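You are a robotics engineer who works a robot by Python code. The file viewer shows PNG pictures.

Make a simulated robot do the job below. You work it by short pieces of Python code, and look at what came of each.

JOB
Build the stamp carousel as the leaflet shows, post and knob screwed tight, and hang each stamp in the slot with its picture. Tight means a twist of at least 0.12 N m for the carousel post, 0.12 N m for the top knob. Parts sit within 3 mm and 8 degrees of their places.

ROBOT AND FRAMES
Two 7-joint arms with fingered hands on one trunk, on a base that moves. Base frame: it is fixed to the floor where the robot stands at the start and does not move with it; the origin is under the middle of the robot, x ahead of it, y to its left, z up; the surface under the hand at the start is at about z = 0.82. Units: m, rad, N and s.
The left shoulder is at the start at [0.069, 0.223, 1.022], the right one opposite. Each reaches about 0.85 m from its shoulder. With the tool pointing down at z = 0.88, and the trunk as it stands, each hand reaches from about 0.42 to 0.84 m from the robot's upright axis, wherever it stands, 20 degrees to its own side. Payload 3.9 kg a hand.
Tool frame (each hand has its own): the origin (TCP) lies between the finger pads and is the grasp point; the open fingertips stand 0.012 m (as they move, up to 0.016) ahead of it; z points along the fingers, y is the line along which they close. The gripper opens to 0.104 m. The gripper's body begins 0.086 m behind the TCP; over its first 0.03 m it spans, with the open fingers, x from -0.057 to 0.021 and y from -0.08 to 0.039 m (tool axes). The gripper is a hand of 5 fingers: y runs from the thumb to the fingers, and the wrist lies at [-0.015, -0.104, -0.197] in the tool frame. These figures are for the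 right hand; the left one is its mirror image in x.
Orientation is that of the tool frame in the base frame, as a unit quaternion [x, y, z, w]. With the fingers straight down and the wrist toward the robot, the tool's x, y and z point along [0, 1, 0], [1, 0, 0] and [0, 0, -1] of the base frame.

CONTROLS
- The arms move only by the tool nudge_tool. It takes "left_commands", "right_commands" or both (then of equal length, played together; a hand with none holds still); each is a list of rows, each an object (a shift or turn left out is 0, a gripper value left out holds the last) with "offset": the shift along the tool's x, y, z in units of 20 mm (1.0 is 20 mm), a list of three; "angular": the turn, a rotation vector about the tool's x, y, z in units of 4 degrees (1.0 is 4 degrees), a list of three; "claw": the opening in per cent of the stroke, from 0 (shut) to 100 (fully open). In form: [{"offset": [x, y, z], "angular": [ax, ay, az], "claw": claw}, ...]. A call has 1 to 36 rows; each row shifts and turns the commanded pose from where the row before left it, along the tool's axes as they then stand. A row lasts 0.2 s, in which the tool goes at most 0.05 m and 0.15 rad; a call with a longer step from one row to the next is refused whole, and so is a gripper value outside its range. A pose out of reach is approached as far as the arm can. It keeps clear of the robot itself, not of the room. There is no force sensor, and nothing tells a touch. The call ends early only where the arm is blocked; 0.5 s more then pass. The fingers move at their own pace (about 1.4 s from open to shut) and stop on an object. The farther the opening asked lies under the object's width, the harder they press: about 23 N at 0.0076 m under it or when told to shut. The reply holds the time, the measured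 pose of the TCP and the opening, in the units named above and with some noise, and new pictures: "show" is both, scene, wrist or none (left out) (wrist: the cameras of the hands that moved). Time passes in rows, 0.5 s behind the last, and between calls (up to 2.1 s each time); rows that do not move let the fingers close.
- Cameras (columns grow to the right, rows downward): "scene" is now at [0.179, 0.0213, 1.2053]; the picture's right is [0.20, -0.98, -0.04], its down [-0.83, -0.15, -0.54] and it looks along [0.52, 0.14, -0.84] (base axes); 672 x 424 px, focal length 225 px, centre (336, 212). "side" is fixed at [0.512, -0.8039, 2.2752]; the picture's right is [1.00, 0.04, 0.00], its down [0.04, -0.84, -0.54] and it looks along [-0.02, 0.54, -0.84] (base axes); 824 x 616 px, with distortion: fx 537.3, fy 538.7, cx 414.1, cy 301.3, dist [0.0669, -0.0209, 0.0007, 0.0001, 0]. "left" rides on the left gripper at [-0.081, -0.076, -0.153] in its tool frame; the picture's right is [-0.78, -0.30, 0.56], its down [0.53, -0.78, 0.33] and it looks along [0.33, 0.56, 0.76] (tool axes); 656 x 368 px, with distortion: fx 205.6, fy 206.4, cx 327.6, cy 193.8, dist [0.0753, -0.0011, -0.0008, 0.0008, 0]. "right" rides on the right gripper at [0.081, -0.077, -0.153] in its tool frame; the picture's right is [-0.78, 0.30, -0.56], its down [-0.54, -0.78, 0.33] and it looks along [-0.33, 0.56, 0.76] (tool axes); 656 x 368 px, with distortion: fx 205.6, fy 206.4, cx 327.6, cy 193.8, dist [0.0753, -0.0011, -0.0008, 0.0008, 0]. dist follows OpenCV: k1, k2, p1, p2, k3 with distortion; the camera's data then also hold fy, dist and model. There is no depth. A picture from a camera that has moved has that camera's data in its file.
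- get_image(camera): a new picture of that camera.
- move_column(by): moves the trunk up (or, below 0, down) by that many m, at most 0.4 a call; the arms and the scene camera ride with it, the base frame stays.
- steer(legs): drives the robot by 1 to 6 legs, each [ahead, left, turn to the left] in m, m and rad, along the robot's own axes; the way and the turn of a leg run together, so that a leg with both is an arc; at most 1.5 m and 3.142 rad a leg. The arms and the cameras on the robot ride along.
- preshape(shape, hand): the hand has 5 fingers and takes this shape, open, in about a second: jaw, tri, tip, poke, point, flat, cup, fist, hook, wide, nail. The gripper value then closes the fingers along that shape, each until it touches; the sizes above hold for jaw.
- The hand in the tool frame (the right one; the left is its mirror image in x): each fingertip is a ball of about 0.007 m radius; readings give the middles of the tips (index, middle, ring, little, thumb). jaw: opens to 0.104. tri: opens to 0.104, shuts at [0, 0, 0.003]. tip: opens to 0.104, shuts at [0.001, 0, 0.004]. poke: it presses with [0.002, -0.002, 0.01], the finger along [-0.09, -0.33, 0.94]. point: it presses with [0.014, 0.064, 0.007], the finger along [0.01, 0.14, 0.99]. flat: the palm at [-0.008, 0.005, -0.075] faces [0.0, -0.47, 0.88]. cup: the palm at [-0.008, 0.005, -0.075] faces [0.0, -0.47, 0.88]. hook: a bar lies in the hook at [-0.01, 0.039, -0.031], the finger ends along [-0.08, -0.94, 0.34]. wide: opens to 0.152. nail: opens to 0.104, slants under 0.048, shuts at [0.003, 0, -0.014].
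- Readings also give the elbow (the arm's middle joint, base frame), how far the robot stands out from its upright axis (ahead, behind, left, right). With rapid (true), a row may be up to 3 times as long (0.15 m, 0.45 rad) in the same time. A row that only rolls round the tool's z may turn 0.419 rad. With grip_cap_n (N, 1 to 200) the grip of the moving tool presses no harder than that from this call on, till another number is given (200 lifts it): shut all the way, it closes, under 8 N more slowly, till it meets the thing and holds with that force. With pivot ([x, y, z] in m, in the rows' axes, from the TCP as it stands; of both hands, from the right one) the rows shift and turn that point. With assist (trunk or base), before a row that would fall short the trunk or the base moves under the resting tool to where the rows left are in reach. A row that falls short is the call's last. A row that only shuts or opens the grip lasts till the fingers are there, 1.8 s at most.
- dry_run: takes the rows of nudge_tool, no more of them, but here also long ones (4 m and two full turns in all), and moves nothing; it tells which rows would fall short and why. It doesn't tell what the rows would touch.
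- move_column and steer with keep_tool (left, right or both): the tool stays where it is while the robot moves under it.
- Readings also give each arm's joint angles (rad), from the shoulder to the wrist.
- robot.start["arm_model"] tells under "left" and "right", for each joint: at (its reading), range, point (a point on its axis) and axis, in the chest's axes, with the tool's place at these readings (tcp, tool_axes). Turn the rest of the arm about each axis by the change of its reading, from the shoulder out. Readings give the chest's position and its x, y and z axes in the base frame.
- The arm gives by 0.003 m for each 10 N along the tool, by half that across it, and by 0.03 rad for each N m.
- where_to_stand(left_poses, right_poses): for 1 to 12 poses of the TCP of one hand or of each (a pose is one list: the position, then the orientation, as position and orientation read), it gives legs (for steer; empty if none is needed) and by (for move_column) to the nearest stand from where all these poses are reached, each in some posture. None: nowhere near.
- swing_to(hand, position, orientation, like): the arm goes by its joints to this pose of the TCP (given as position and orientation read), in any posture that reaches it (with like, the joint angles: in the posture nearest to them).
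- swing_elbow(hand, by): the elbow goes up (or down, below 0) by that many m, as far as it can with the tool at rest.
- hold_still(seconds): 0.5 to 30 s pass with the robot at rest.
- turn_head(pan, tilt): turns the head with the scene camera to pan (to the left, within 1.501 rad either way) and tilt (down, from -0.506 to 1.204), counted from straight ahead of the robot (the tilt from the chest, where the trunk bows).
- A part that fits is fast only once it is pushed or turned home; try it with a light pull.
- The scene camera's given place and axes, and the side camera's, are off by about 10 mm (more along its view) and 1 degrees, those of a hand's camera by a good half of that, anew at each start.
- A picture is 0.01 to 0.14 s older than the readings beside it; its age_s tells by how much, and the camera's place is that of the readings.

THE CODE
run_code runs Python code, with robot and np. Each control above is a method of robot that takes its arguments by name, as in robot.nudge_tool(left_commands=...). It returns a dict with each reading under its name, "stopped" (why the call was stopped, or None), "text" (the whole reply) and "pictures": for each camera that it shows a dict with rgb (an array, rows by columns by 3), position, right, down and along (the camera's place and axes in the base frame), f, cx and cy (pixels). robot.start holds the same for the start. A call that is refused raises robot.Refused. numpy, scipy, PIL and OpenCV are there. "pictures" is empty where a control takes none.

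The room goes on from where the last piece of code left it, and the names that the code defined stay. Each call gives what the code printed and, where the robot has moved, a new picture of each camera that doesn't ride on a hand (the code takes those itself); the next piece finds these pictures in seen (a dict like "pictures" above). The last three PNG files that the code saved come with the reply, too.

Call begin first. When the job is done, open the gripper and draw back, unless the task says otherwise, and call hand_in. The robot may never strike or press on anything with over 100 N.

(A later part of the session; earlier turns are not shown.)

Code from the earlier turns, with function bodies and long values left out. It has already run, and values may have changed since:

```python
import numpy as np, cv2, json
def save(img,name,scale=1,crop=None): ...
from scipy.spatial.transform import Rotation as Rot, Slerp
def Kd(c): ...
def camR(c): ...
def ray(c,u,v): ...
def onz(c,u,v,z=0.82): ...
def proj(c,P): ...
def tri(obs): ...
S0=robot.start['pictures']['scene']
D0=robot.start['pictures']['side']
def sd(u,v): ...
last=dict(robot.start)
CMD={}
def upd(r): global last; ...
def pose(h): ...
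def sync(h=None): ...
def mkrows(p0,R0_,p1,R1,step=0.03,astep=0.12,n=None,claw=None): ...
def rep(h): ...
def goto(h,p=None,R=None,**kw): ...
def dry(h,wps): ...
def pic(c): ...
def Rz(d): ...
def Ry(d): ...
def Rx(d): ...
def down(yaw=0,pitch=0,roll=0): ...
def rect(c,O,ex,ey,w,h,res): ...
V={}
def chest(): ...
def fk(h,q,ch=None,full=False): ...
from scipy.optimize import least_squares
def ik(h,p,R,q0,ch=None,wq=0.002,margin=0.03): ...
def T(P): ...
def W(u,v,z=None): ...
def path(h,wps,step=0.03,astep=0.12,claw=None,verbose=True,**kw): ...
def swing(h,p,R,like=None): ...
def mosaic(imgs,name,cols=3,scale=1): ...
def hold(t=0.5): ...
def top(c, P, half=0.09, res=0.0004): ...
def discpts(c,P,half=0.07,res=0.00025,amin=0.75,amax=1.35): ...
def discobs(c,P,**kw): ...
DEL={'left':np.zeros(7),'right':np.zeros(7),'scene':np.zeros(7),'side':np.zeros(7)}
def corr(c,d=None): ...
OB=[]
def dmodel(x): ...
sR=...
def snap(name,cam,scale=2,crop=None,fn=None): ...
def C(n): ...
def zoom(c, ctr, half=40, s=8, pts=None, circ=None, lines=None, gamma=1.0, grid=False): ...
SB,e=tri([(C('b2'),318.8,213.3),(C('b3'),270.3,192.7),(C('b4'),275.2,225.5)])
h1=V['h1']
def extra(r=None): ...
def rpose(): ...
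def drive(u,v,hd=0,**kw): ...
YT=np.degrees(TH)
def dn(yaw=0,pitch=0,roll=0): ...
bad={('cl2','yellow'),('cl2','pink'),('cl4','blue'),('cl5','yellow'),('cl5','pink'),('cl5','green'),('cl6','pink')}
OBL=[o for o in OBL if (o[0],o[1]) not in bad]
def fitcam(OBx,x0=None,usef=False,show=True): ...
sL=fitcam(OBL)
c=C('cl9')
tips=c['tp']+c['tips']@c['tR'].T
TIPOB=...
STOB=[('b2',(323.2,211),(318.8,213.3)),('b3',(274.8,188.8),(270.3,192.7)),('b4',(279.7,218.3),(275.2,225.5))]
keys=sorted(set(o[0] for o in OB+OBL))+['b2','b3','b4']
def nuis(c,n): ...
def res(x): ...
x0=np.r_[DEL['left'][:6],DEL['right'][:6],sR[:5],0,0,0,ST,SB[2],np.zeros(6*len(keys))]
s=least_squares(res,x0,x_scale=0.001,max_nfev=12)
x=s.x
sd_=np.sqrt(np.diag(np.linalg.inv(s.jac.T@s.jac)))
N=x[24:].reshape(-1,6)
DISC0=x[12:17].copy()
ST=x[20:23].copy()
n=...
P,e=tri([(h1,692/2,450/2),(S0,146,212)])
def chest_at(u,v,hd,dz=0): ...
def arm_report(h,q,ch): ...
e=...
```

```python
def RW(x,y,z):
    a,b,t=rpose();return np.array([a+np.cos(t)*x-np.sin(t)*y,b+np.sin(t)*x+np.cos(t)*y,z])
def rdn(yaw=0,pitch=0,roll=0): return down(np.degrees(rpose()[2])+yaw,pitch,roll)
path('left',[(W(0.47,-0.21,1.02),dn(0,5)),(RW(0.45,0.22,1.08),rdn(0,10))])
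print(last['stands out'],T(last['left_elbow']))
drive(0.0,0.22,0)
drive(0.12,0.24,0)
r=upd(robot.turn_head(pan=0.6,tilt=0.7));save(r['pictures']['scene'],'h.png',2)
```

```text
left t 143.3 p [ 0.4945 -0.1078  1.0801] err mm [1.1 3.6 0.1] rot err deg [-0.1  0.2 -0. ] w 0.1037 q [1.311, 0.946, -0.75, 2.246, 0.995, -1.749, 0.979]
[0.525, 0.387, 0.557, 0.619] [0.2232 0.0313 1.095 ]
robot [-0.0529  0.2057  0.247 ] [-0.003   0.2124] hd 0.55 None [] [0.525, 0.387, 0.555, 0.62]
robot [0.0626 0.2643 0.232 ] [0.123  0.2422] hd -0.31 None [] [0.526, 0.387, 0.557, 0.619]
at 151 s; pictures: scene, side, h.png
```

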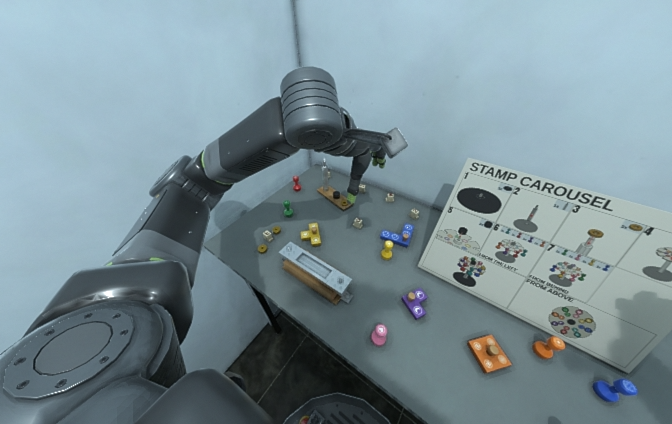

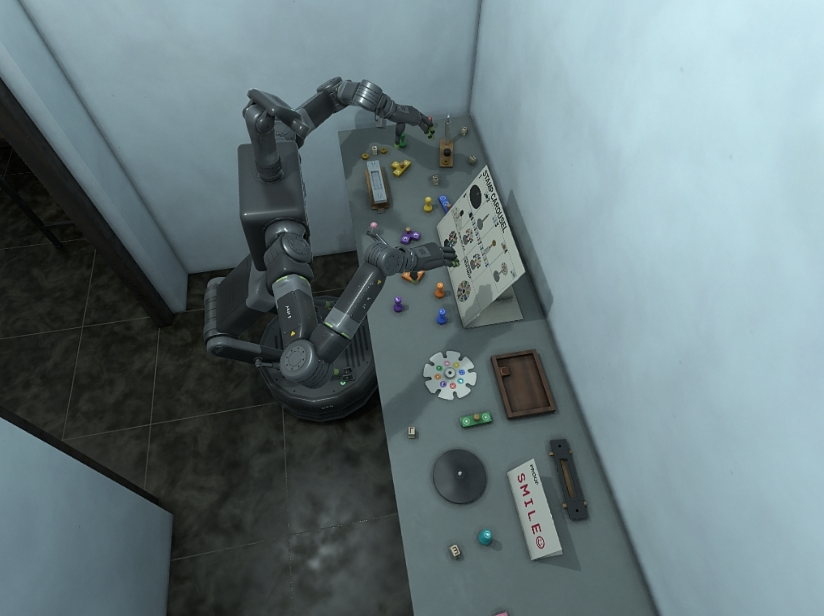

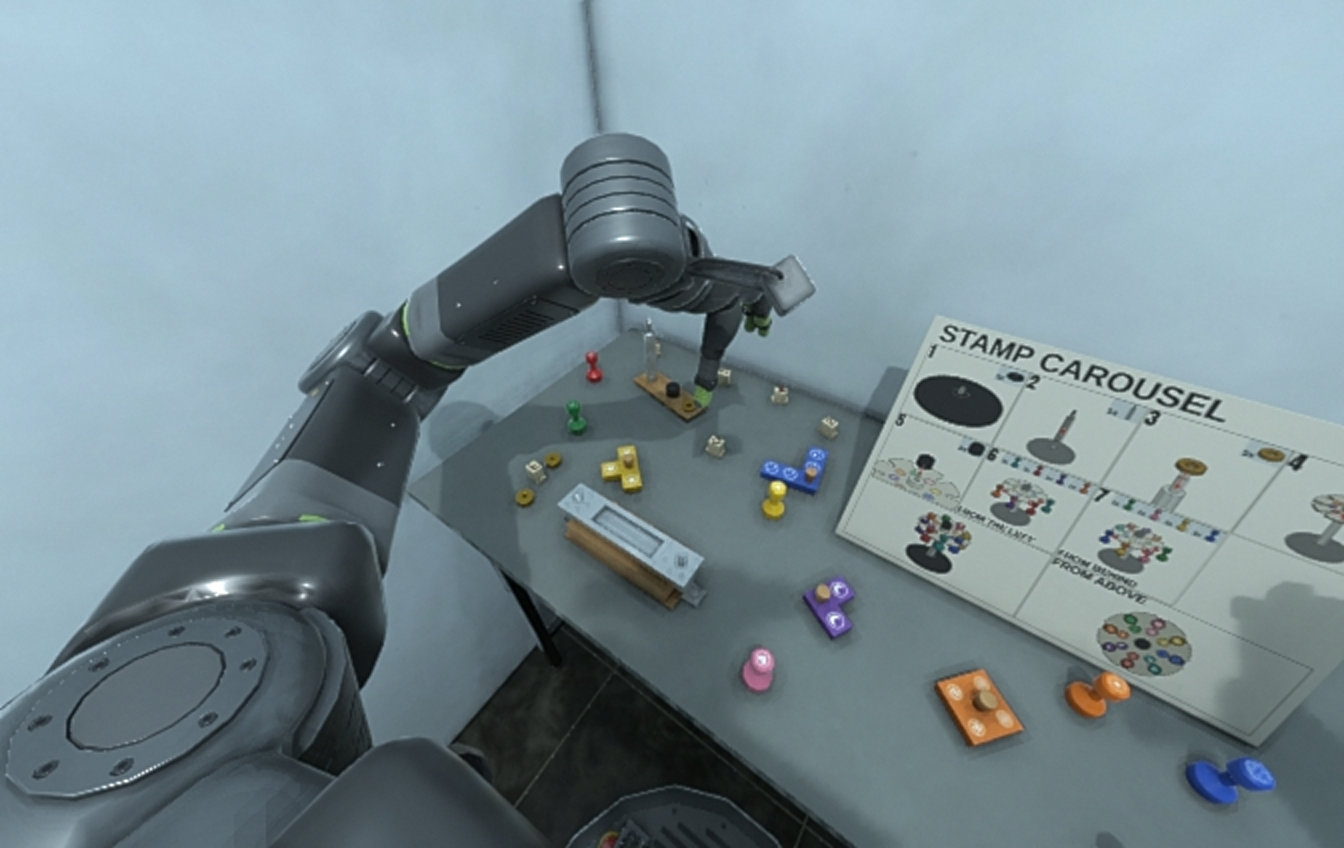

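```python
def arm(h): print(h,'elbow',T(last[h+'_elbow']).round(3),'out',last['stands out'])
path('left',[(W(0.58,0.66,1.05),dn(10,15)),(W(0.62,0.71,0.96),dn(10,35))],claw=30,step=0.025,astep=0.1);hold();arm('left');snap('p1','left')
path('left',[(W(0.63,0.70,1.04),dn(10,20)),(W(0.71,0.70,1.04),dn(10,0))],step=0.025,astep=0.1);hold();arm('left');snap('p2','left')
```

```text
left t 156.9 p [0.4324 0.8362 0.9625] err mm [-3.3  0.3  2.5] rot err deg [-0.1 -0.1 -0.1] w 0.0305 q [0.794, 1.655, -1.066, 2.047, -0.012, -0.569, 1.681]
left elbow [0.156 0.792 1.16 ] out [0.53, 0.388, 0.616, 0.618]
left t 160.8 p [0.5253 0.8463 1.0397] err mm [-0.2 -1.  -0.3] rot err deg [-0.   0.2 -0.2] w 0.0305 q [1.344, 1.007, -0.789, 1.342, 1.047, -1.442, 0.339]
left elbow [0.334 0.733 1.106] out [0.645, 0.388, 0.566, 0.618]
at 162 s; pictures: scene, side, p1.png, p2.png
```

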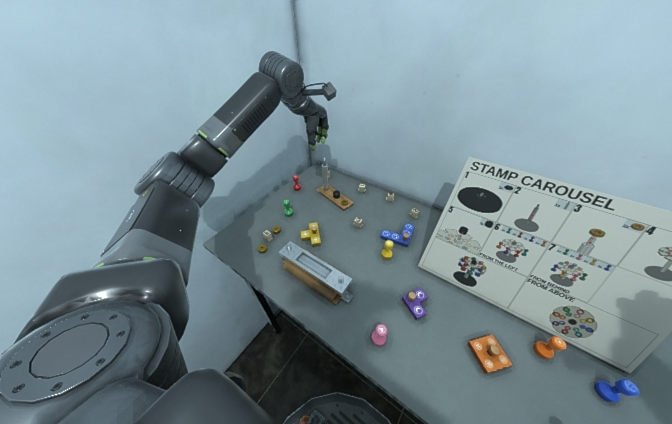

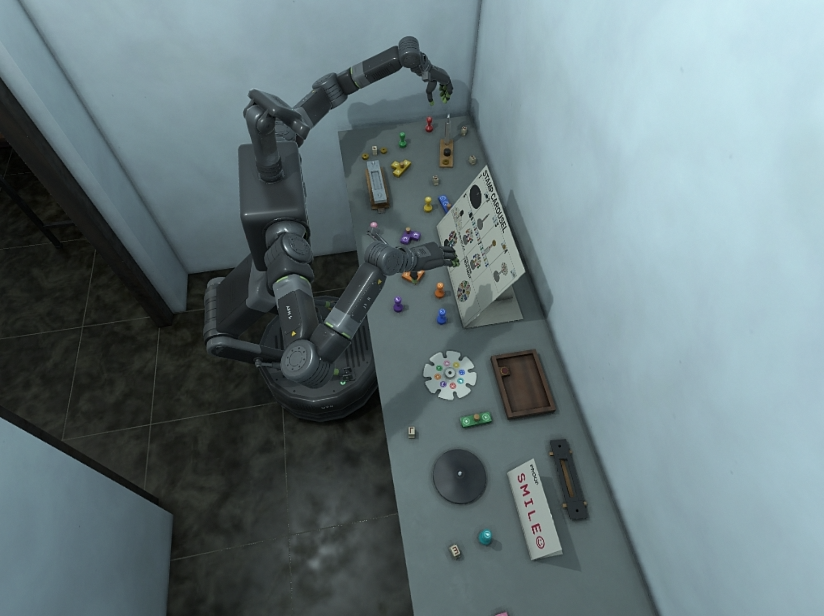

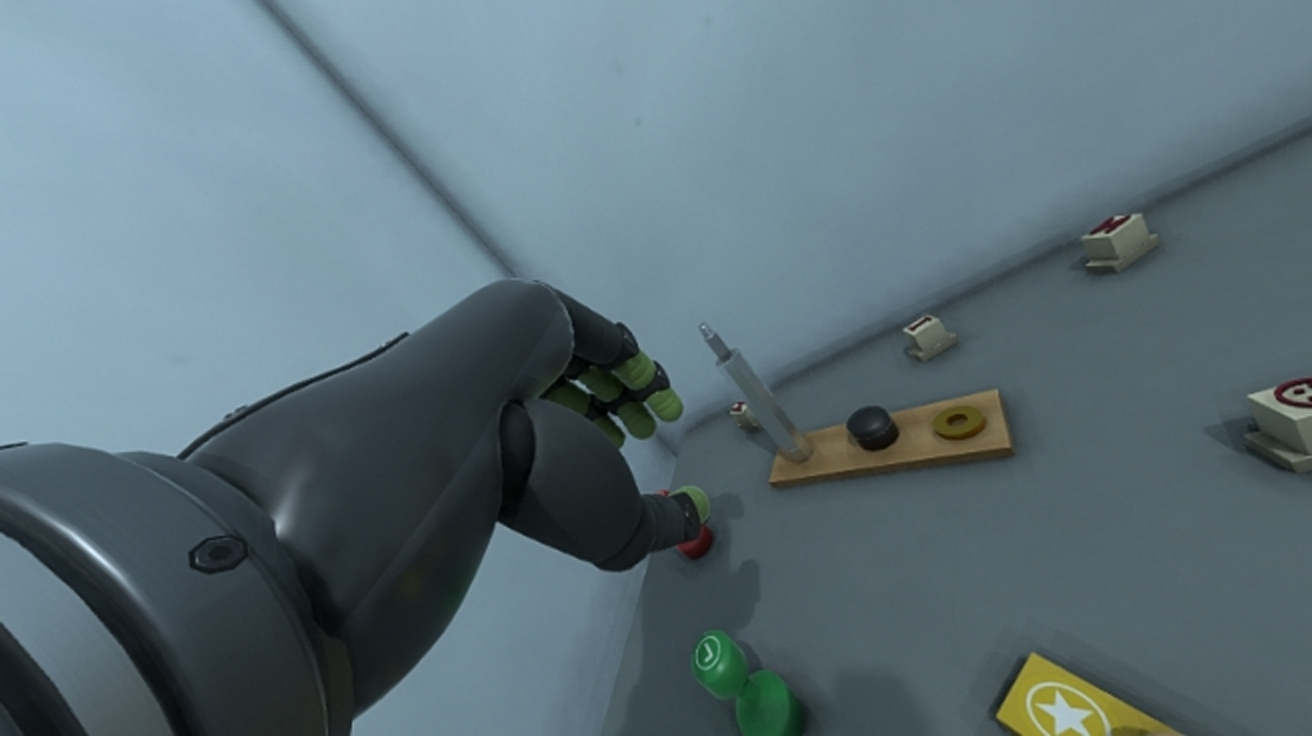

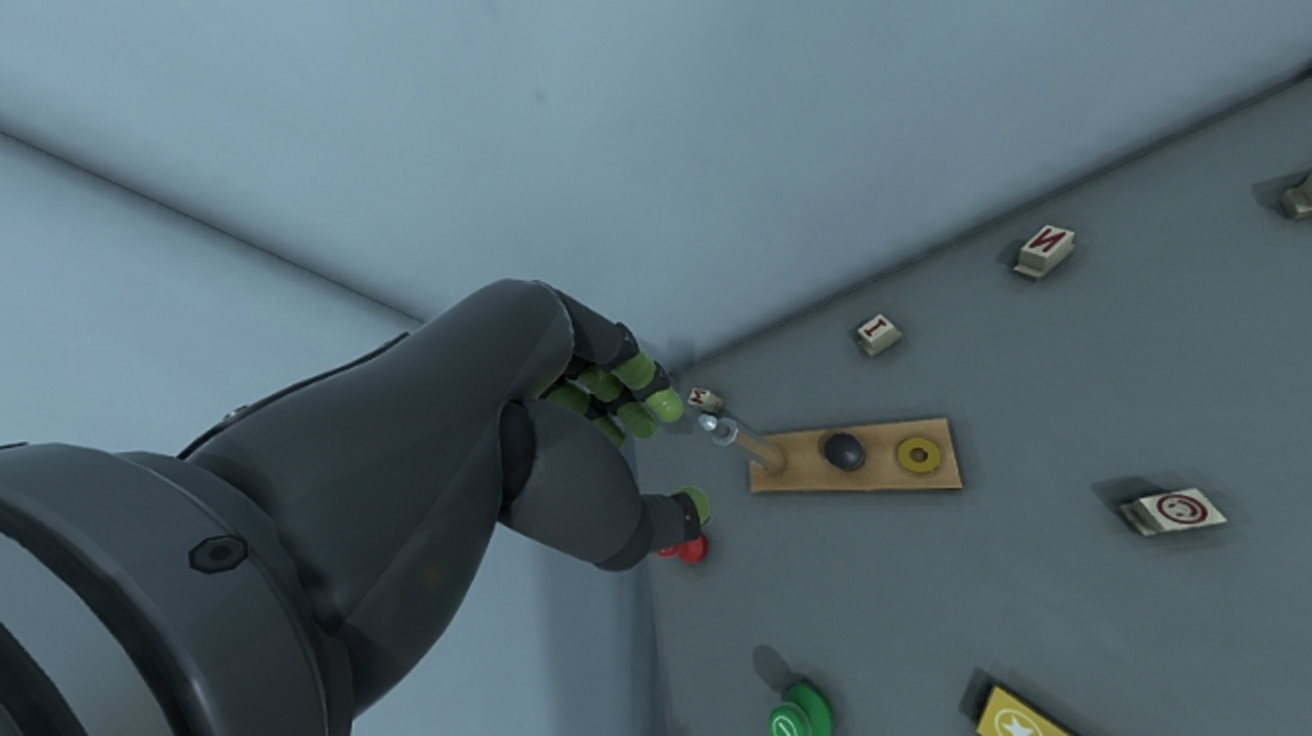

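```python
mosaic([zoom(C('p1'),(378,198),(45,42),10,gamma=0.8),zoom(C('p2'),(378,215),(45,42),10,gamma=0.8)],'m.png',2)
mosaic([zoom(C('p1'),(462,215),(50,25),9,gamma=0.8),zoom(C('p2'),(440,226),(50,25),9,gamma=0.8)],'m2.png',2)
```

```text
at 162 s; pictures: m.png, m2.png
```

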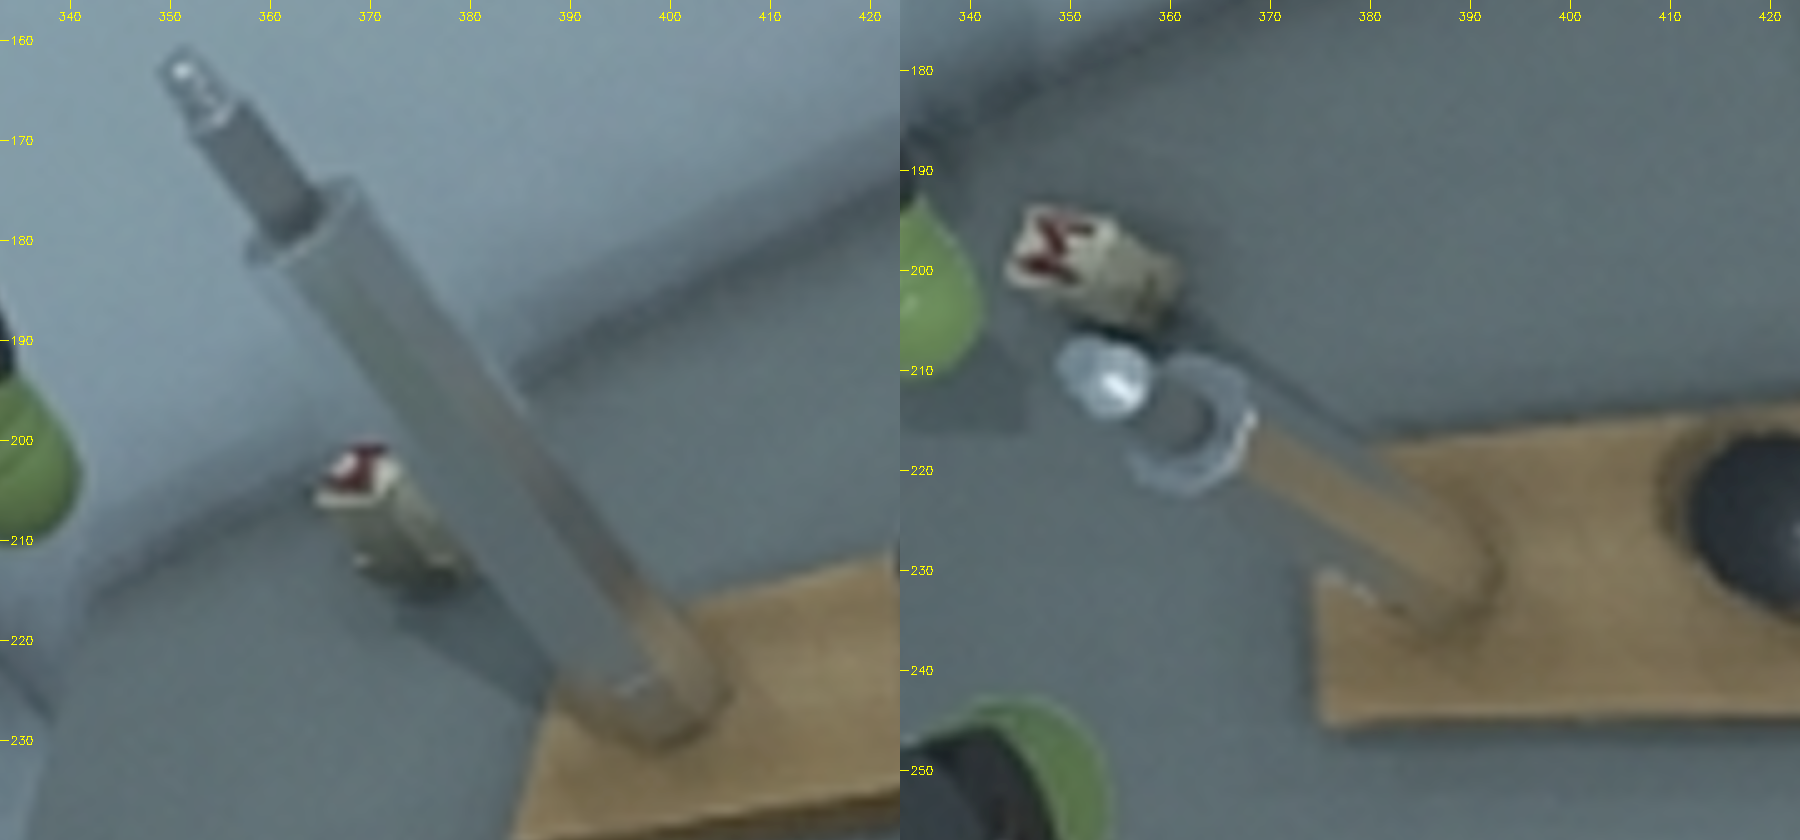

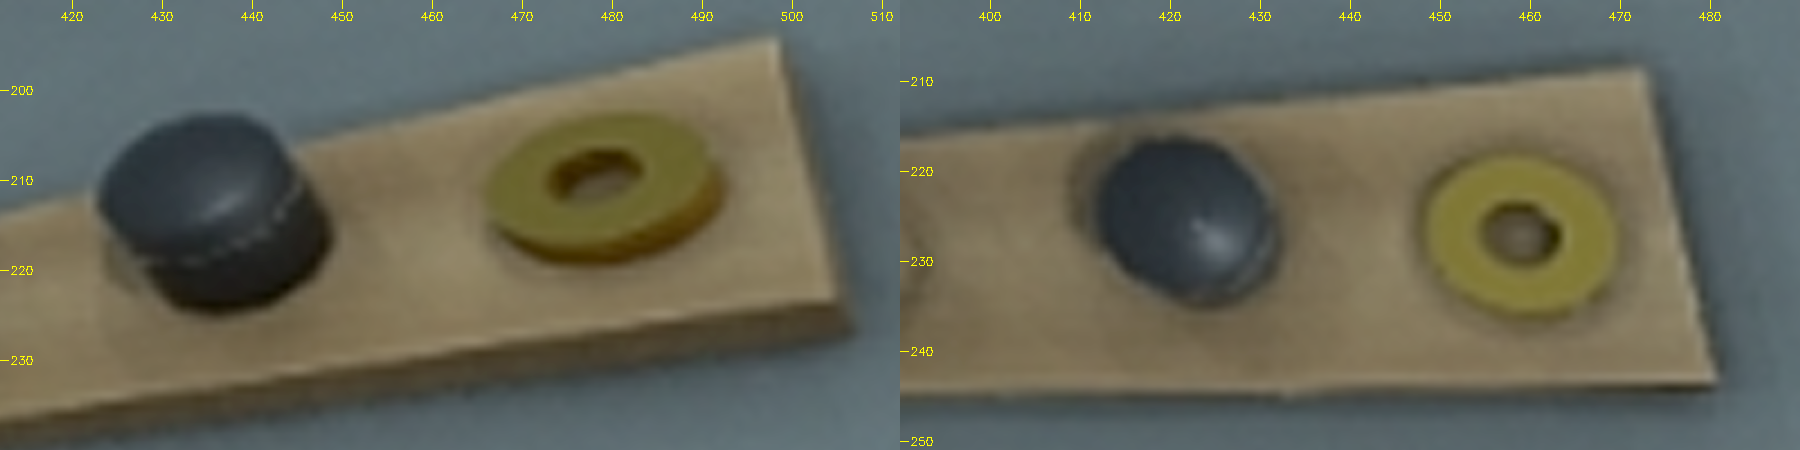

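```python
a,b=C('p1'),C('p2')
M_={}
for n,p,q_ in [('tip',(350.7,162.3),(351.6,209.6)),('step',(354.6,167.7),(354.4,210.9)),('sh',(363.1,177.9),(361.3,215.3)),('foot',(398.2,225.3),(386.5,230.8)),('washer',(478.1,209.7),(458.9,227.1)),('knobtop',(433.6,210.6),(420.8,225.2)),('c1',(498.5,194.3),(472.8,208.5)),('c2',(505,223.3),(481,243.3))]:
    P,e=tri([(a,*p),(b,*q_)]);M_[n]=P;print(n,P,T(P),e)
def vline(xy,z0,z1): return (np.r_[xy[:2],z0],np.r_[xy[:2],z1])
PX=(M_['sh'][:2]+M_['foot'][:2]+M_['tip'][:2])/3
def postmodel(xy,z0): return [(np.r_[xy[:2],z0],0.010),(np.r_[xy[:2],z0+0.110],0.010),(np.r_[xy[:2],z0+0.132],0.0045),(np.r_[xy[:2],z0+0.142],0.003)]
cz=[(M_['washer'],0.012),(M_['washer'],0.0048),(np.r_[M_['washer'][:2],0.828],0.012),(M_['knobtop'],0.012),(np.r_[M_['knobtop'][:2],0.828],0.012)]
pm=[(np.r_[PX,M_['foot'][2]],0.010),(np.r_[PX,M_['sh'][2]],0.010),(np.r_[PX,M_['step'][2]],0.0045),(np.r_[PX,M_['tip'][2]],0.003)]
mosaic([zoom(a,(378,198),(45,42),8,gamma=0.8,circ=pm),zoom(b,(378,215),(45,42),8,gamma=0.8,circ=pm),zoom(a,(462,215),(45,25),8,gamma=0.8,circ=cz),zoom(b,(440,226),(45,25),8,gamma=0.8,circ=cz)],'m.png',2)
```

```text
tip [0.568  0.8716 0.963 ] [0.757  0.7136 0.963 ] [0.0, 0.0]
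step [0.5694 0.8729 0.9526] [0.7587 0.7145 0.9526] [0.0, 0.0]
sh [0.5687 0.872  0.9327] [0.7578 0.7138 0.9327] [0.0005, 0.0005]
foot [0.5669 0.8725 0.833 ] [0.7562 0.7147 0.833 ] [0.0, 0.0]
washer [0.5657 0.7672 0.8325] [0.7302 0.6126 0.8325] [0.0, 0.0]
knobtop [0.57   0.8143 0.8429] [0.7455 0.6574 0.8429] [0.0004, 0.0004]
c1 [0.5929 0.7468 0.8265] [0.7519 0.5865 0.8265] [0.0001, 0.0001]
c2 [0.5432 0.7472 0.8264] [0.7037 0.5985 0.8264] [0.0004, 0.0004]
at 162 s; pictures: m.png
```

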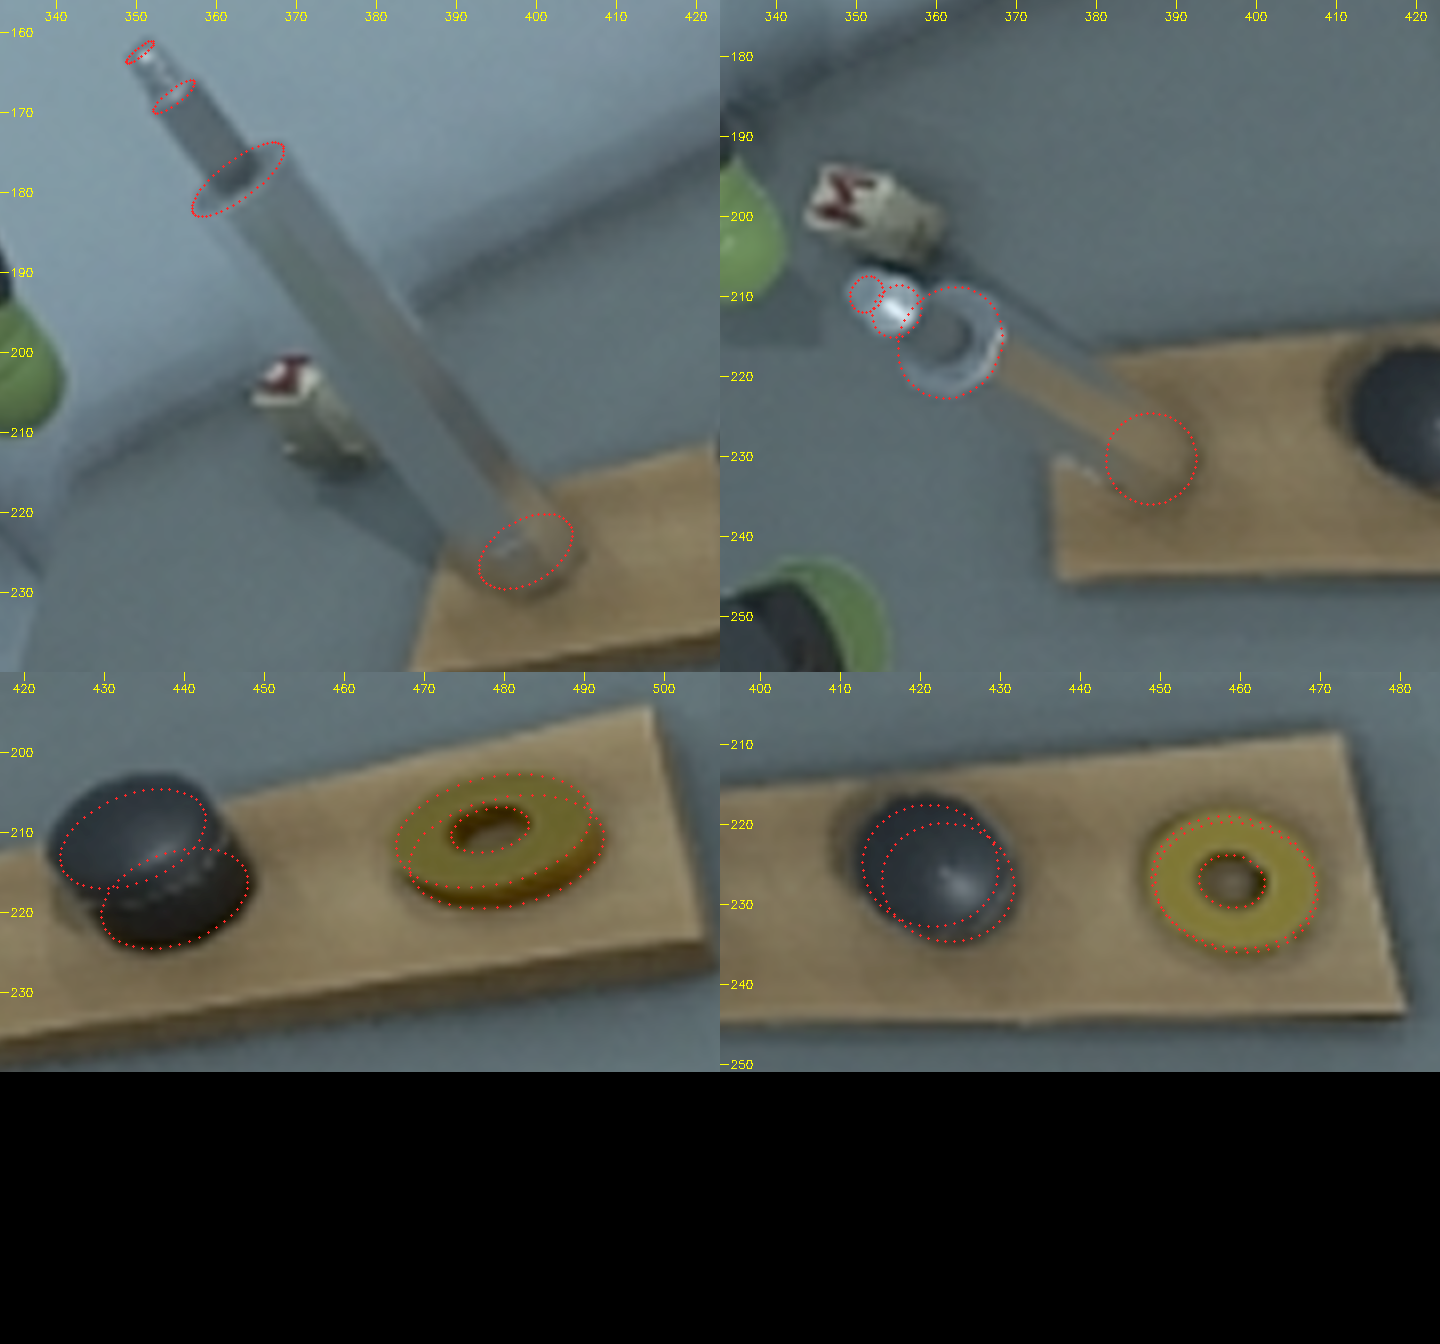

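```python
def claw(h,v,n=1,**kw):
    r=upd(robot.nudge_tool(**{h+'_commands':[{'claw':float(v)}]*n},**kw));return r
def tips(h): return np.array(last[h+'_fingertips'])
goto('left',W(0.66,0.64,1.06),dn(10,0))
TIPS={}
for shp in['tri','tip','nail','jaw']:
    upd(robot.preshape(shape=shp,hand='left'))
    for v in(60,45,35,25,18,10):
        claw('left',v);TIPS[shp,v]=tips('left');print(shp,v,last['left_gripper_width'],(tips('left')*1000).round(1).tolist())
        if v==25: snap('sh_'+shp,'left',0)
mosaic([zoom(C('sh_'+s_),(320,220),(70,70),3,gamma=0.7) for s_ in['tri','tip','nail','jaw']],'m.png',4)
```

```text
left t 164.9 p [0.4887 0.7764 1.0605] err mm [-2.3 -0.8  0.5] rot err deg [ 0.1 -0.1  0.1] w 0.0305 q [1.309, 1.079, -0.759, 1.676, 1.068, -1.574, 0.572]
tri 60 0.0623 [[-7.5, 38.7, 4.4], [9.1, 38.0, 3.3], [25.0, -7.1, -55.3], [37.3, -8.3, -61.3], [-0.4, -38.8, 3.4]]
tri 45 0.0468 [[-8.8, 30.2, 4.1], [8.3, 30.0, 3.4], [25.0, -7.1, -55.3], [37.3, -8.3, -61.3], [0.0, -31.2, 3.3]]
tri 35 0.0344 [[-7.9, 24.8, 3.5], [9.1, 25.0, 3.8], [25.0, -7.1, -55.3], [36.4, -8.5, -61.6], [-1.1, -26.0, 1.7]]
tri 25 0.024 [[-8.0, 17.2, 2.8], [9.3, 16.8, 2.9], [24.1, -7.0, -56.0], [36.2, -8.5, -62.7], [-0.9, -15.0, 2.2]]
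tri 18 0.0205 [[-8.9, 15.6, 4.0], [9.3, 16.8, 2.9], [25.5, -7.0, -55.3], [36.2, -7.9, -61.0], [0.1, -16.4, 2.8]]
tri 10 0.0088 [[-9.4, 11.7, 4.1], [9.1, 12.8, 4.2], [25.5, -7.0, -55.3], [35.2, -7.8, -61.4], [0.0, -12.7, 3.3]]
tip 60 0.064 [[-0.2, 36.6, 3.7], [8.8, -4.0, -47.0], [25.5, -7.0, -55.3], [35.2, -7.8, -61.4], [-0.1, -39.1, 3.5]]
tip 45 0.044 [[0.1, 29.4, 4.1], [8.8, -4.0, -47.0], [25.5, -7.0, -55.3], [35.2, -7.8, -61.4], [0.4, -30.3, 3.9]]
tip 35 0.0349 [[-0.2, 25.2, 4.4], [8.8, -4.0, -47.0], [25.5, -7.0, -55.3], [35.2, -7.8, -61.4], [-0.2, -25.3, 2.9]]
tip 25 0.0265 [[0.0, 19.3, 4.3], [8.8, -4.0, -47.0], [25.5, -7.0, -55.3], [36.9, -7.9, -62.2], [-0.1, -21.8, 3.3]]
tip 18 0.0174 [[0.0, 16.5, 3.6], [8.8, -4.0, -47.0], [25.5, -7.0, -55.3], [36.5, -7.7, -61.9], [0.0, -17.2, 3.1]]
tip 10 0.009 [[-0.8, 9.8, 3.5], [8.8, -4.0, -47.0], [25.5, -7.0, -55.3], [36.5, -7.7, -61.9], [-0.6, -10.2, 3.1]]
nail 60 0.0634 [[0.0, 34.2, -2.0], [8.9, -4.5, -47.5], [25.4, -6.5, -56.3], [35.8, -8.4, -62.9], [-0.1, -35.5, -3.5]]
nail 45 0.0461 [[-0.7, 30.4, -14.1], [9.3, -4.3, -46.9], [25.4, -6.5, -56.3], [37.3, -7.8, -62.5], [-1.4, -29.2, -14.6]]
nail 35 0.0359 [[-2.2, 25.2, -14.4], [9.3, -4.3, -46.9], [25.0, -6.5, -55.3], [36.1, -7.7, -62.4], [-1.5, -25.9, -15.1]]
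nail 25 0.0261 [[-2.5, 19.9, -13.7], [9.3, -4.3, -46.9], [25.0, -6.5, -55.3], [36.1, -7.7, -62.4], [-1.8, -21.7, -14.6]]
nail 18 0.0176 [[-3.1, 15.6, -13.9], [9.3, -4.3, -46.9], [25.1, -6.5, -55.7], [37.5, -8.2, -62.6], [-2.4, -15.5, -15.3]]
nail 10 0.0097 [[-2.8, 12.3, -13.7], [8.6, -4.2, -49.0], [25.1, -6.5, -55.7], [36.4, -8.1, -61.6], [-2.8, -11.8, -16.1]]
jaw 60 0.0627 [[-6.2, 38.1, 4.2], [11.0, 39.1, 3.8], [27.1, 38.6, -0.2], [41.8, 37.7, -11.2], [0.6, -38.7, 2.5]]
jaw 45 0.0468 [[-5.6, 29.4, 3.7], [11.2, 30.6, 4.3], [27.0, 31.4, 0.9], [43.1, 32.8, -11.8], [0.4, -30.9, 3.1]]
jaw 35 0.0356 [[-5.7, 25.7, 3.6], [11.4, 25.2, 3.6], [27.6, 26.5, 1.1], [42.6, 27.6, -11.9], [-0.1, -25.7, 2.6]]
jaw 25 0.0256 [[-5.8, 19.5, 4.8], [10.8, 19.9, 4.4], [27.6, 20.5, 0.4], [42.1, 22.7, -12.1], [-0.1, -20.2, 2.6]]
jaw 18 0.0185 [[-6.3, 16.3, 5.0], [10.2, 17.1, 3.7], [27.7, 17.1, 1.0], [42.2, 19.4, -11.6], [0.5, -17.5, 2.7]]
jaw 10 0.0128 [[-6.5, 10.6, 3.0], [10.9, 12.7, 2.9], [26.8, 13.1, 1.0], [42.8, 15.2, -13.7], [-1.4, -5.6, 1.2]]
at 203 s; pictures: scene, side, m.png
```

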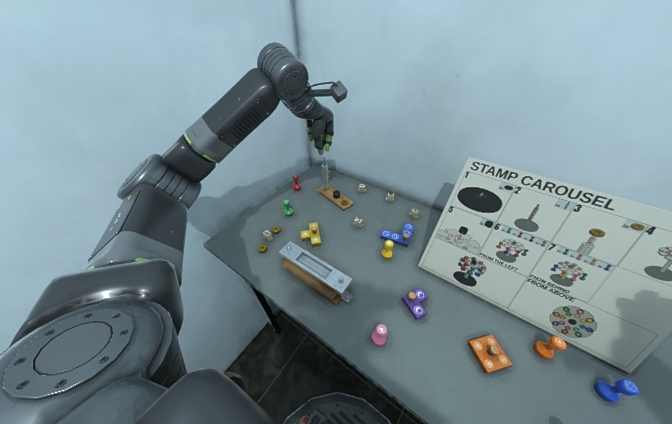

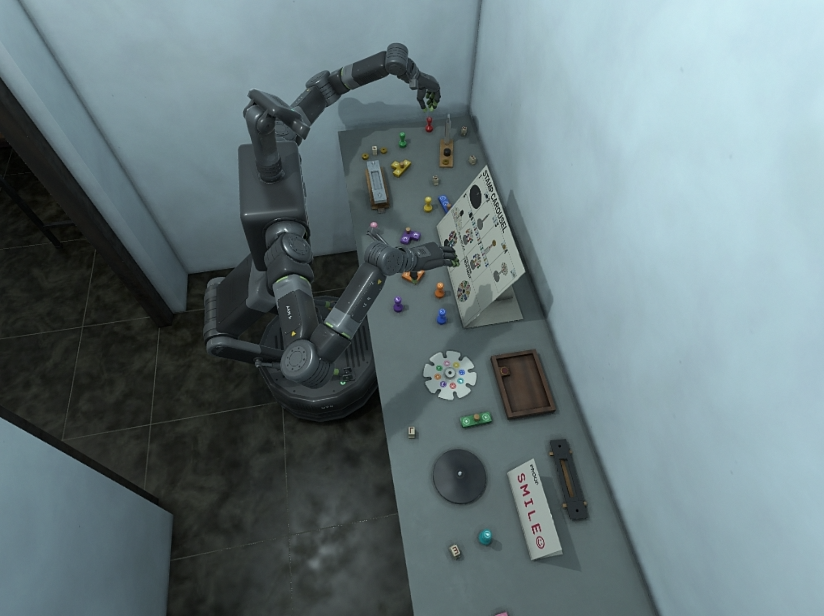

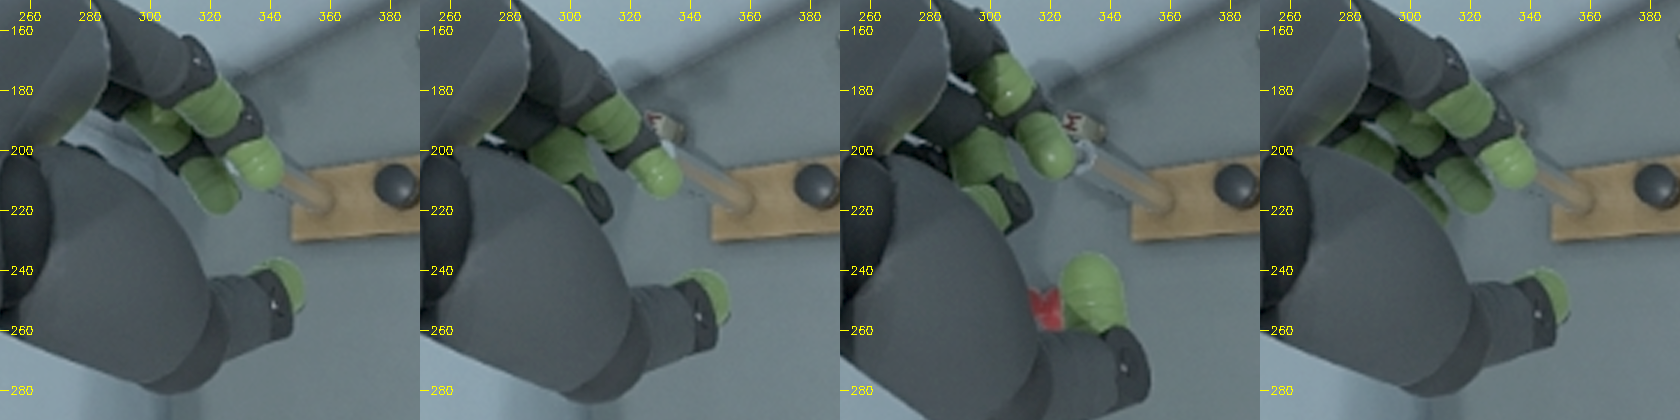

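```python
def meas(h,n=2):
    ps=[];Rs=[]
    for i in range(n):
        hold(0.5);p,R=pose(h);ps.append(p);Rs.append(Rot.from_matrix(R))
    return np.mean(ps,0),Rot.concatenate(Rs).mean().as_matrix()
def fine(h,p=None,R=None,tol=0.0005,it=2,verbose=True,**kw):
    p=CMD[h][0].copy() if p is None else np.array(p,float);R=CMD[h][1] if R is None else R
    goto(h,p,R,verbose=False,**kw)
    for i in range(it):
        pm,Rm=meas(h)
        if np.linalg.norm(pm-p)<tol and np.linalg.norm(Rot.from_matrix(Rm@R.T).as_rotvec())<0.003: break
        CMD[h]=(pm,Rm);goto(h,p,R,verbose=False)
    if verbose: rep(h)
upd(robot.preshape(shape='tri',hand='left'));claw('left',45)
PX=np.array([0.568,0.872])
Rg=dn(10)
def tcp_for(xy,z,R,off=(0.0002,0.0013)):
    o=R@np.array([off[0],off[1],0]);return np.array([xy[0]-o[0],xy[1]-o[1],z])
goto('left',tcp_for(PX,1.04,Rg),Rg,verbose=False)
fine('left',tcp_for(PX,0.985,Rg),Rg,step=0.015);arm('left')
c=snap('p3','left',0)
def postmodel(xy,z0,r=0.0095): return [(np.r_[xy[:2],z0],r),(np.r_[xy[:2],z0+0.104],r),(np.r_[xy[:2],z0+0.125],0.0045),(np.r_[xy[:2],z0+0.135],0.003)]
save(zoom(c,(350,222),(55,45),9,gamma=0.8,circ=postmodel(PX,0.828)),'m.png')
```

```text
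left t 215.5 p [0.5653 0.8706 0.9862] err mm [-1.6 -0.7  1.2] rot err deg [-0.2  0.1 -0.1] w 0.0468 q [1.307, 0.892, -0.808, 1.101, 0.997, -1.286, 0.23]
left elbow [0.359 0.712 1.092] out [0.695, 0.387, 0.544, 0.619]
at 216 s; pictures: scene, side, m.png
```

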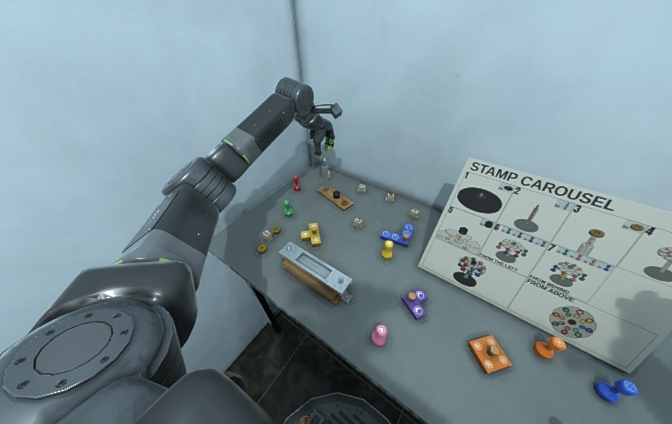

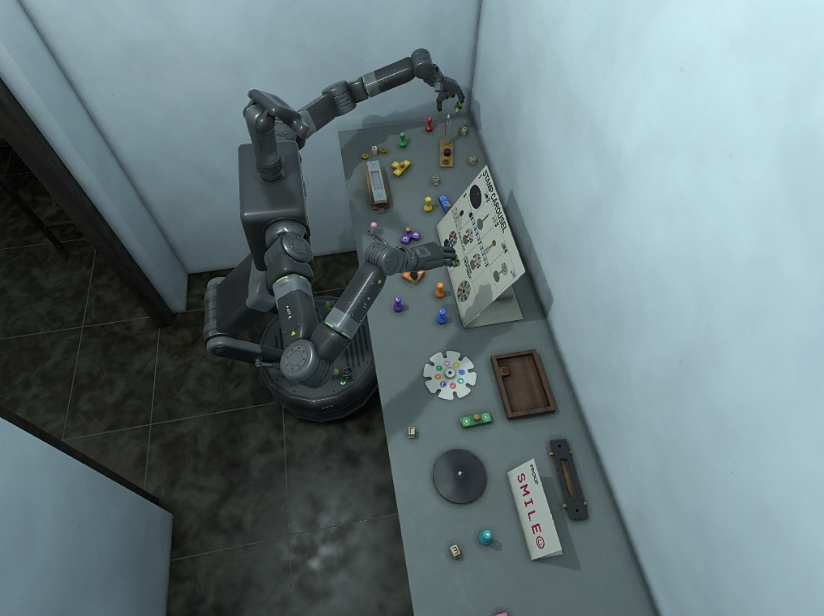

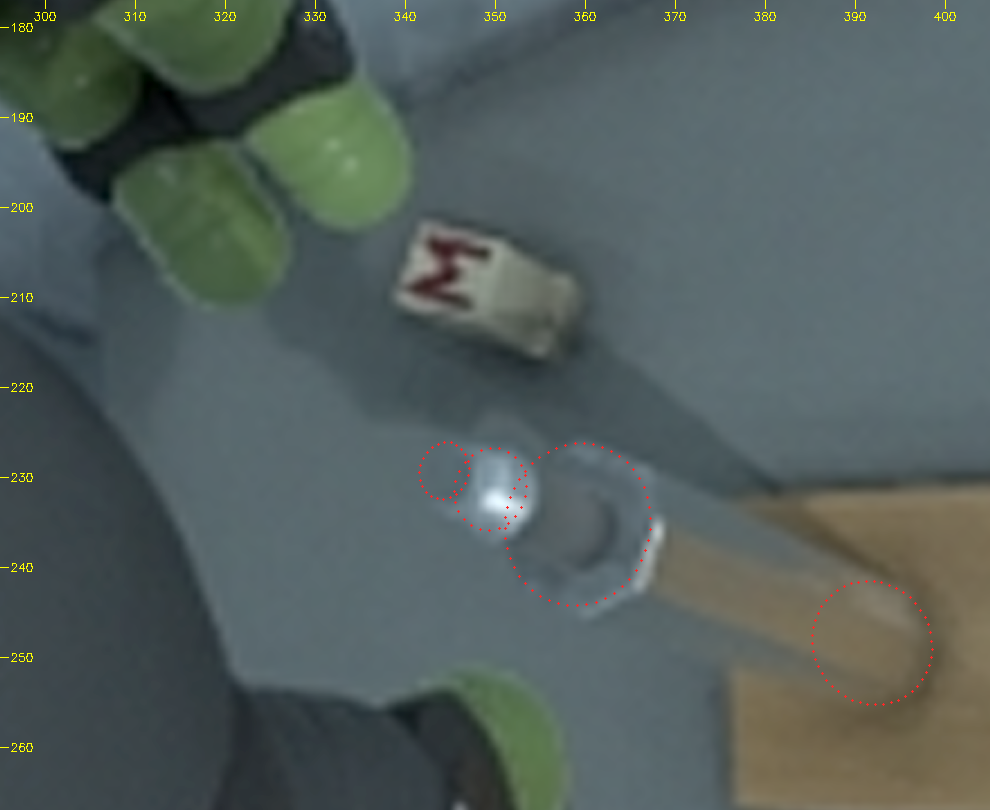

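```python
def raw(h,dp=(0,0,0),dr=(0,0,0),n=1,**kw):
    # shift in base axes (m), rotation vector in base axes (deg)
    p,R=CMD[h];R1=Rot.from_rotvec(np.radians(dr)).as_matrix()@R
    rows=mkrows(p,R,p+np.array(dp),R1,n=n)
    r=upd(robot.nudge_tool(**{h+'_commands':rows},**kw));CMD[h]=(p+np.array(dp),R1);return r
pref=pose('left')[0];cum=np.zeros(3)
for d in[(0,0,0),(0,0,0),(1,0,0),(1,0,0),(1,0,0),(1,0,0),(-1,0,0),(-1,0,0),(-1,0,0),(-1,0,0),(0,1,0),(0,1,0),(0,-1,0),(0,-1,0),(0,0,1),(0,0,1),(0,0,-1),(0,0,-1),(0,0,0)]:
    raw('left',np.array(d)/1000);cum+=d;a=pose('left')[0];hold(0.5);b=pose('left')[0]
    print(cum,((a-pref)*1000).round(1),((b-pref)*1000).round(1),last['left_joint angles'])
```

```text
[0. 0. 0.] [0.2 0.  0.2] [0.2 0.  0.2] [1.309, 0.892, -0.808, 1.101, 0.995, -1.286, 0.23]
[0. 0. 0.] [0.2 0.  0.2] [0.2 0.  0.2] [1.309, 0.892, -0.808, 1.101, 0.995, -1.286, 0.23]
[1. 0. 0.] [ 1.3  1.4 -0.8] [ 1.4  1.3 -0.7] [1.309, 0.888, -0.808, 1.098, 0.995, -1.285, 0.229]
[2. 0. 0.] [ 2.1 -0.2 -2.1] [ 2.1 -0.2 -2. ] [1.312, 0.885, -0.81, 1.093, 0.993, -1.285, 0.227]
[3. 0. 0.] [ 2.1 -0.2 -2.1] [ 2.1 -0.2 -2.1] [1.312, 0.885, -0.81, 1.093, 0.993, -1.285, 0.227]
[4. 0. 0.] [ 5.3 -1.1 -1. ] [ 5.4 -1.2 -0.9] [1.314, 0.88, -0.81, 1.086, 0.991, -1.283, 0.227]
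[3. 0. 0.] [ 2.7 -0.3 -2. ] [ 2.6 -0.2 -2. ] [1.312, 0.881, -0.81, 1.089, 0.991, -1.283, 0.227]
[2. 0. 0.] [ 2.6 -0.3 -2. ] [ 3.5 -2.1 -0.5] [1.311, 0.885, -0.81, 1.094, 0.991, -1.285, 0.23]
[1. 0. 0.] [2.1 0.4 0.2] [2.  0.3 0. ] [1.307, 0.89, -0.808, 1.101, 0.995, -1.286, 0.23]
[0. 0. 0.] [1.9 0.2 0. ] [-0.2 -0.1 -1.6] [1.306, 0.892, -0.806, 1.105, 0.995, -1.286, 0.23]
[0. 1. 0.] [ 0.9  0.3 -1.1] [ 0.9  0.4 -1.2] [1.306, 0.892, -0.806, 1.101, 0.995, -1.285, 0.229]
[0. 2. 0.] [ 0.8  1.  -0.3] [ 0.9  0.8 -0.2] [1.309, 0.892, -0.806, 1.098, 0.997, -1.286, 0.225]
[0. 1. 0.] [ 1.4  0.  -0.7] [ 1.5  0.  -0.5] [1.309, 0.89, -0.806, 1.1, 0.995, -1.286, 0.227]
[0. 0. 0.] [ 0.7 -1.4 -0.1] [ 0.7 -1.4 -0.2] [1.307, 0.89, -0.806, 1.103, 0.993, -1.288, 0.23]
[0. 0. 1.] [ 1.4 -1.1  0.1] [ 1.4 -1.2  0.3] [1.309, 0.89, -0.806, 1.105, 0.993, -1.29, 0.232]
[0. 0. 2.] [ 0.3 -0.2  1. ] [ 0.2 -0.2  1.2] [1.309, 0.892, -0.805, 1.108, 0.993, -1.292, 0.232]
[0. 0. 1.] [ 1.2 -0.7  0.1] [ 1.9 -1.7 -0.2] [1.307, 0.89, -0.806, 1.105, 0.993, -1.29, 0.232]
[0. 0. 0.] [ 0.9  0.5 -2.7] [ 1.1  0.4 -2.6] [1.306, 0.89, -0.805, 1.105, 0.993, -1.286, 0.232]
[0. 0. 0.] [ 1.1  0.4 -2.6] [ 1.1  0.4 -2.6] [1.306, 0.89, -0.805, 1.105, 0.993, -1.286, 0.232]
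at 242 s; pictures: scene, side
```

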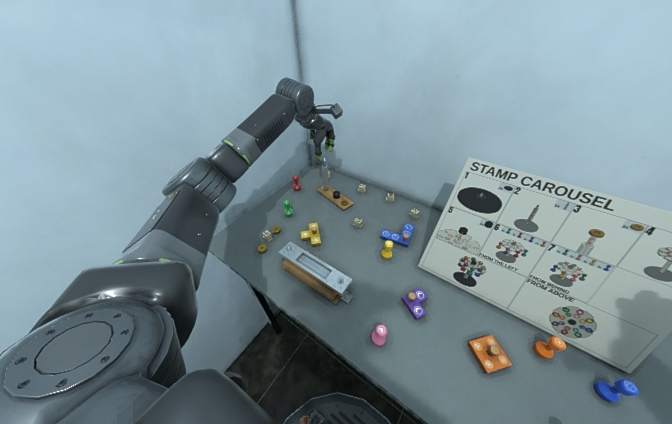

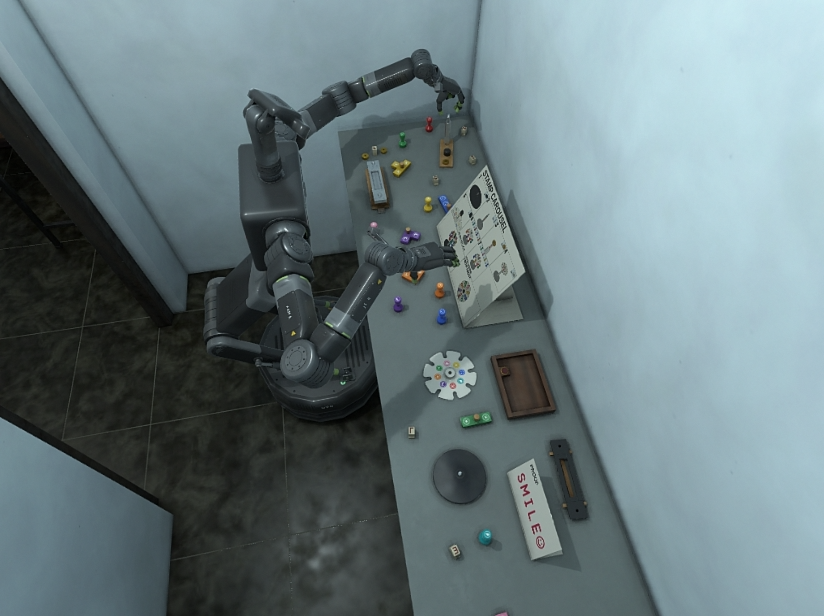

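```python
def gray(c): return cv2.cvtColor(c['rgb'],cv2.COLOR_RGB2GRAY).astype(np.float32)
def shift(a,b,box):
    x0,y0,x1,y1=box;Wm=np.eye(2,3,dtype=np.float32)
    cc,Wm=cv2.findTransformECC(gray(a)[y0:y1,x0:x1],gray(b)[y0:y1,x0:x1],Wm,cv2.MOTION_TRANSLATION,(3,100,1e-6),None,3);return Wm[:,2]
c0=snap('t0','left',0);Pw=M_['knobtop'];u0=proj(c0,Pw);box=(int(u0[0])-22,int(u0[1])-22,int(u0[0])+22,int(u0[1])+22)
pc0=CMD['left'][0].copy();f0=fk('left',last['left_joint angles']);log=[]
def predict(p,R,p0,R0_):
    Q=R0_@R.T@(Pw-p)+p0;return proj(c0,Q)-u0
for d in[(0.5,0,0)]*5+[(-0.5,0,0)]*5+[(0,0.5,0)]*4+[(0,-0.5,0)]*4:
    raw('left',np.array(d)/1000);hold(0.5);c=snap('t1','left',0)
    f=fk('left',last['left_joint angles'])
    row=np.r_[shift(c0,c,box),predict(*CMD['left'],pc0,CMD['left'][1]),proj(c,Pw)-u0,predict(*f,*f0)];log.append(row)
log=np.array(log);print(log.round(2))
print('sd px: cmd',np.std(log[:,:2]-log[:,2:4],0),'reading',np.std(log[:,:2]-log[:,4:6],0),'fk',np.std(log[:,:2]-log[:,6:8],0),'mm/px',np.linalg.norm(Pw-c0['position'])/205*1000)
```

```text
[[ 0.    0.02  0.07  0.42  0.01  0.   -0.01 -0.01]
 [ 0.17  0.55  0.13  0.85  0.85  0.81  0.58 -0.5 ]
 [ 0.44  1.11  0.2   1.27  0.46  1.56  0.11  0.36]
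 [ 0.45  1.05  0.27  1.7   0.56  1.53  0.11  0.36]
 [ 0.44  1.06  0.34  2.12  0.54  1.53  0.11  0.36]
 [ 0.45  1.06  0.27  1.7   0.55  1.54  0.11  0.36]
 [ 0.42  1.03  0.2   1.27  0.54  1.53  0.11  0.36]
 [ 0.74  0.57  0.13  0.85  1.2   0.81  1.14  0.53]
 [ 0.27 -0.02  0.07  0.42  0.71  0.16  0.29 -0.94]
 [ 0.19 -0.78  0.    0.   -0.44 -1.1   0.14 -0.89]
 [ 0.79 -0.82  0.47 -0.01  0.41 -1.48  1.02 -1.07]
 [ 0.81 -0.82  0.94 -0.02  0.45 -1.45  1.02 -1.07]
 [ 1.58 -0.79  1.41 -0.03  2.15 -0.57  1.58 -1.79]
 [ 1.89 -0.25  1.88 -0.04  1.57 -0.6   2.67 -1.18]
 [ 1.94 -0.29  1.41 -0.03  1.55 -0.63  2.66 -1.26]
 [ 1.46 -0.34  0.94 -0.02  1.07 -0.65  2.14 -0.81]
 [ 1.04 -0.37  0.47 -0.01  1.4  -0.15  1.24 -0.56]
 [ 0.19  0.3   0.    0.    0.54  1.3   0.37 -0.3 ]]
sd px: cmd [0.2071 0.3141] reading [0.3757 0.4403] fk [0.3623 0.3396] mm/px 1.4402417547765702
at 270 s; pictures: scene, side
```

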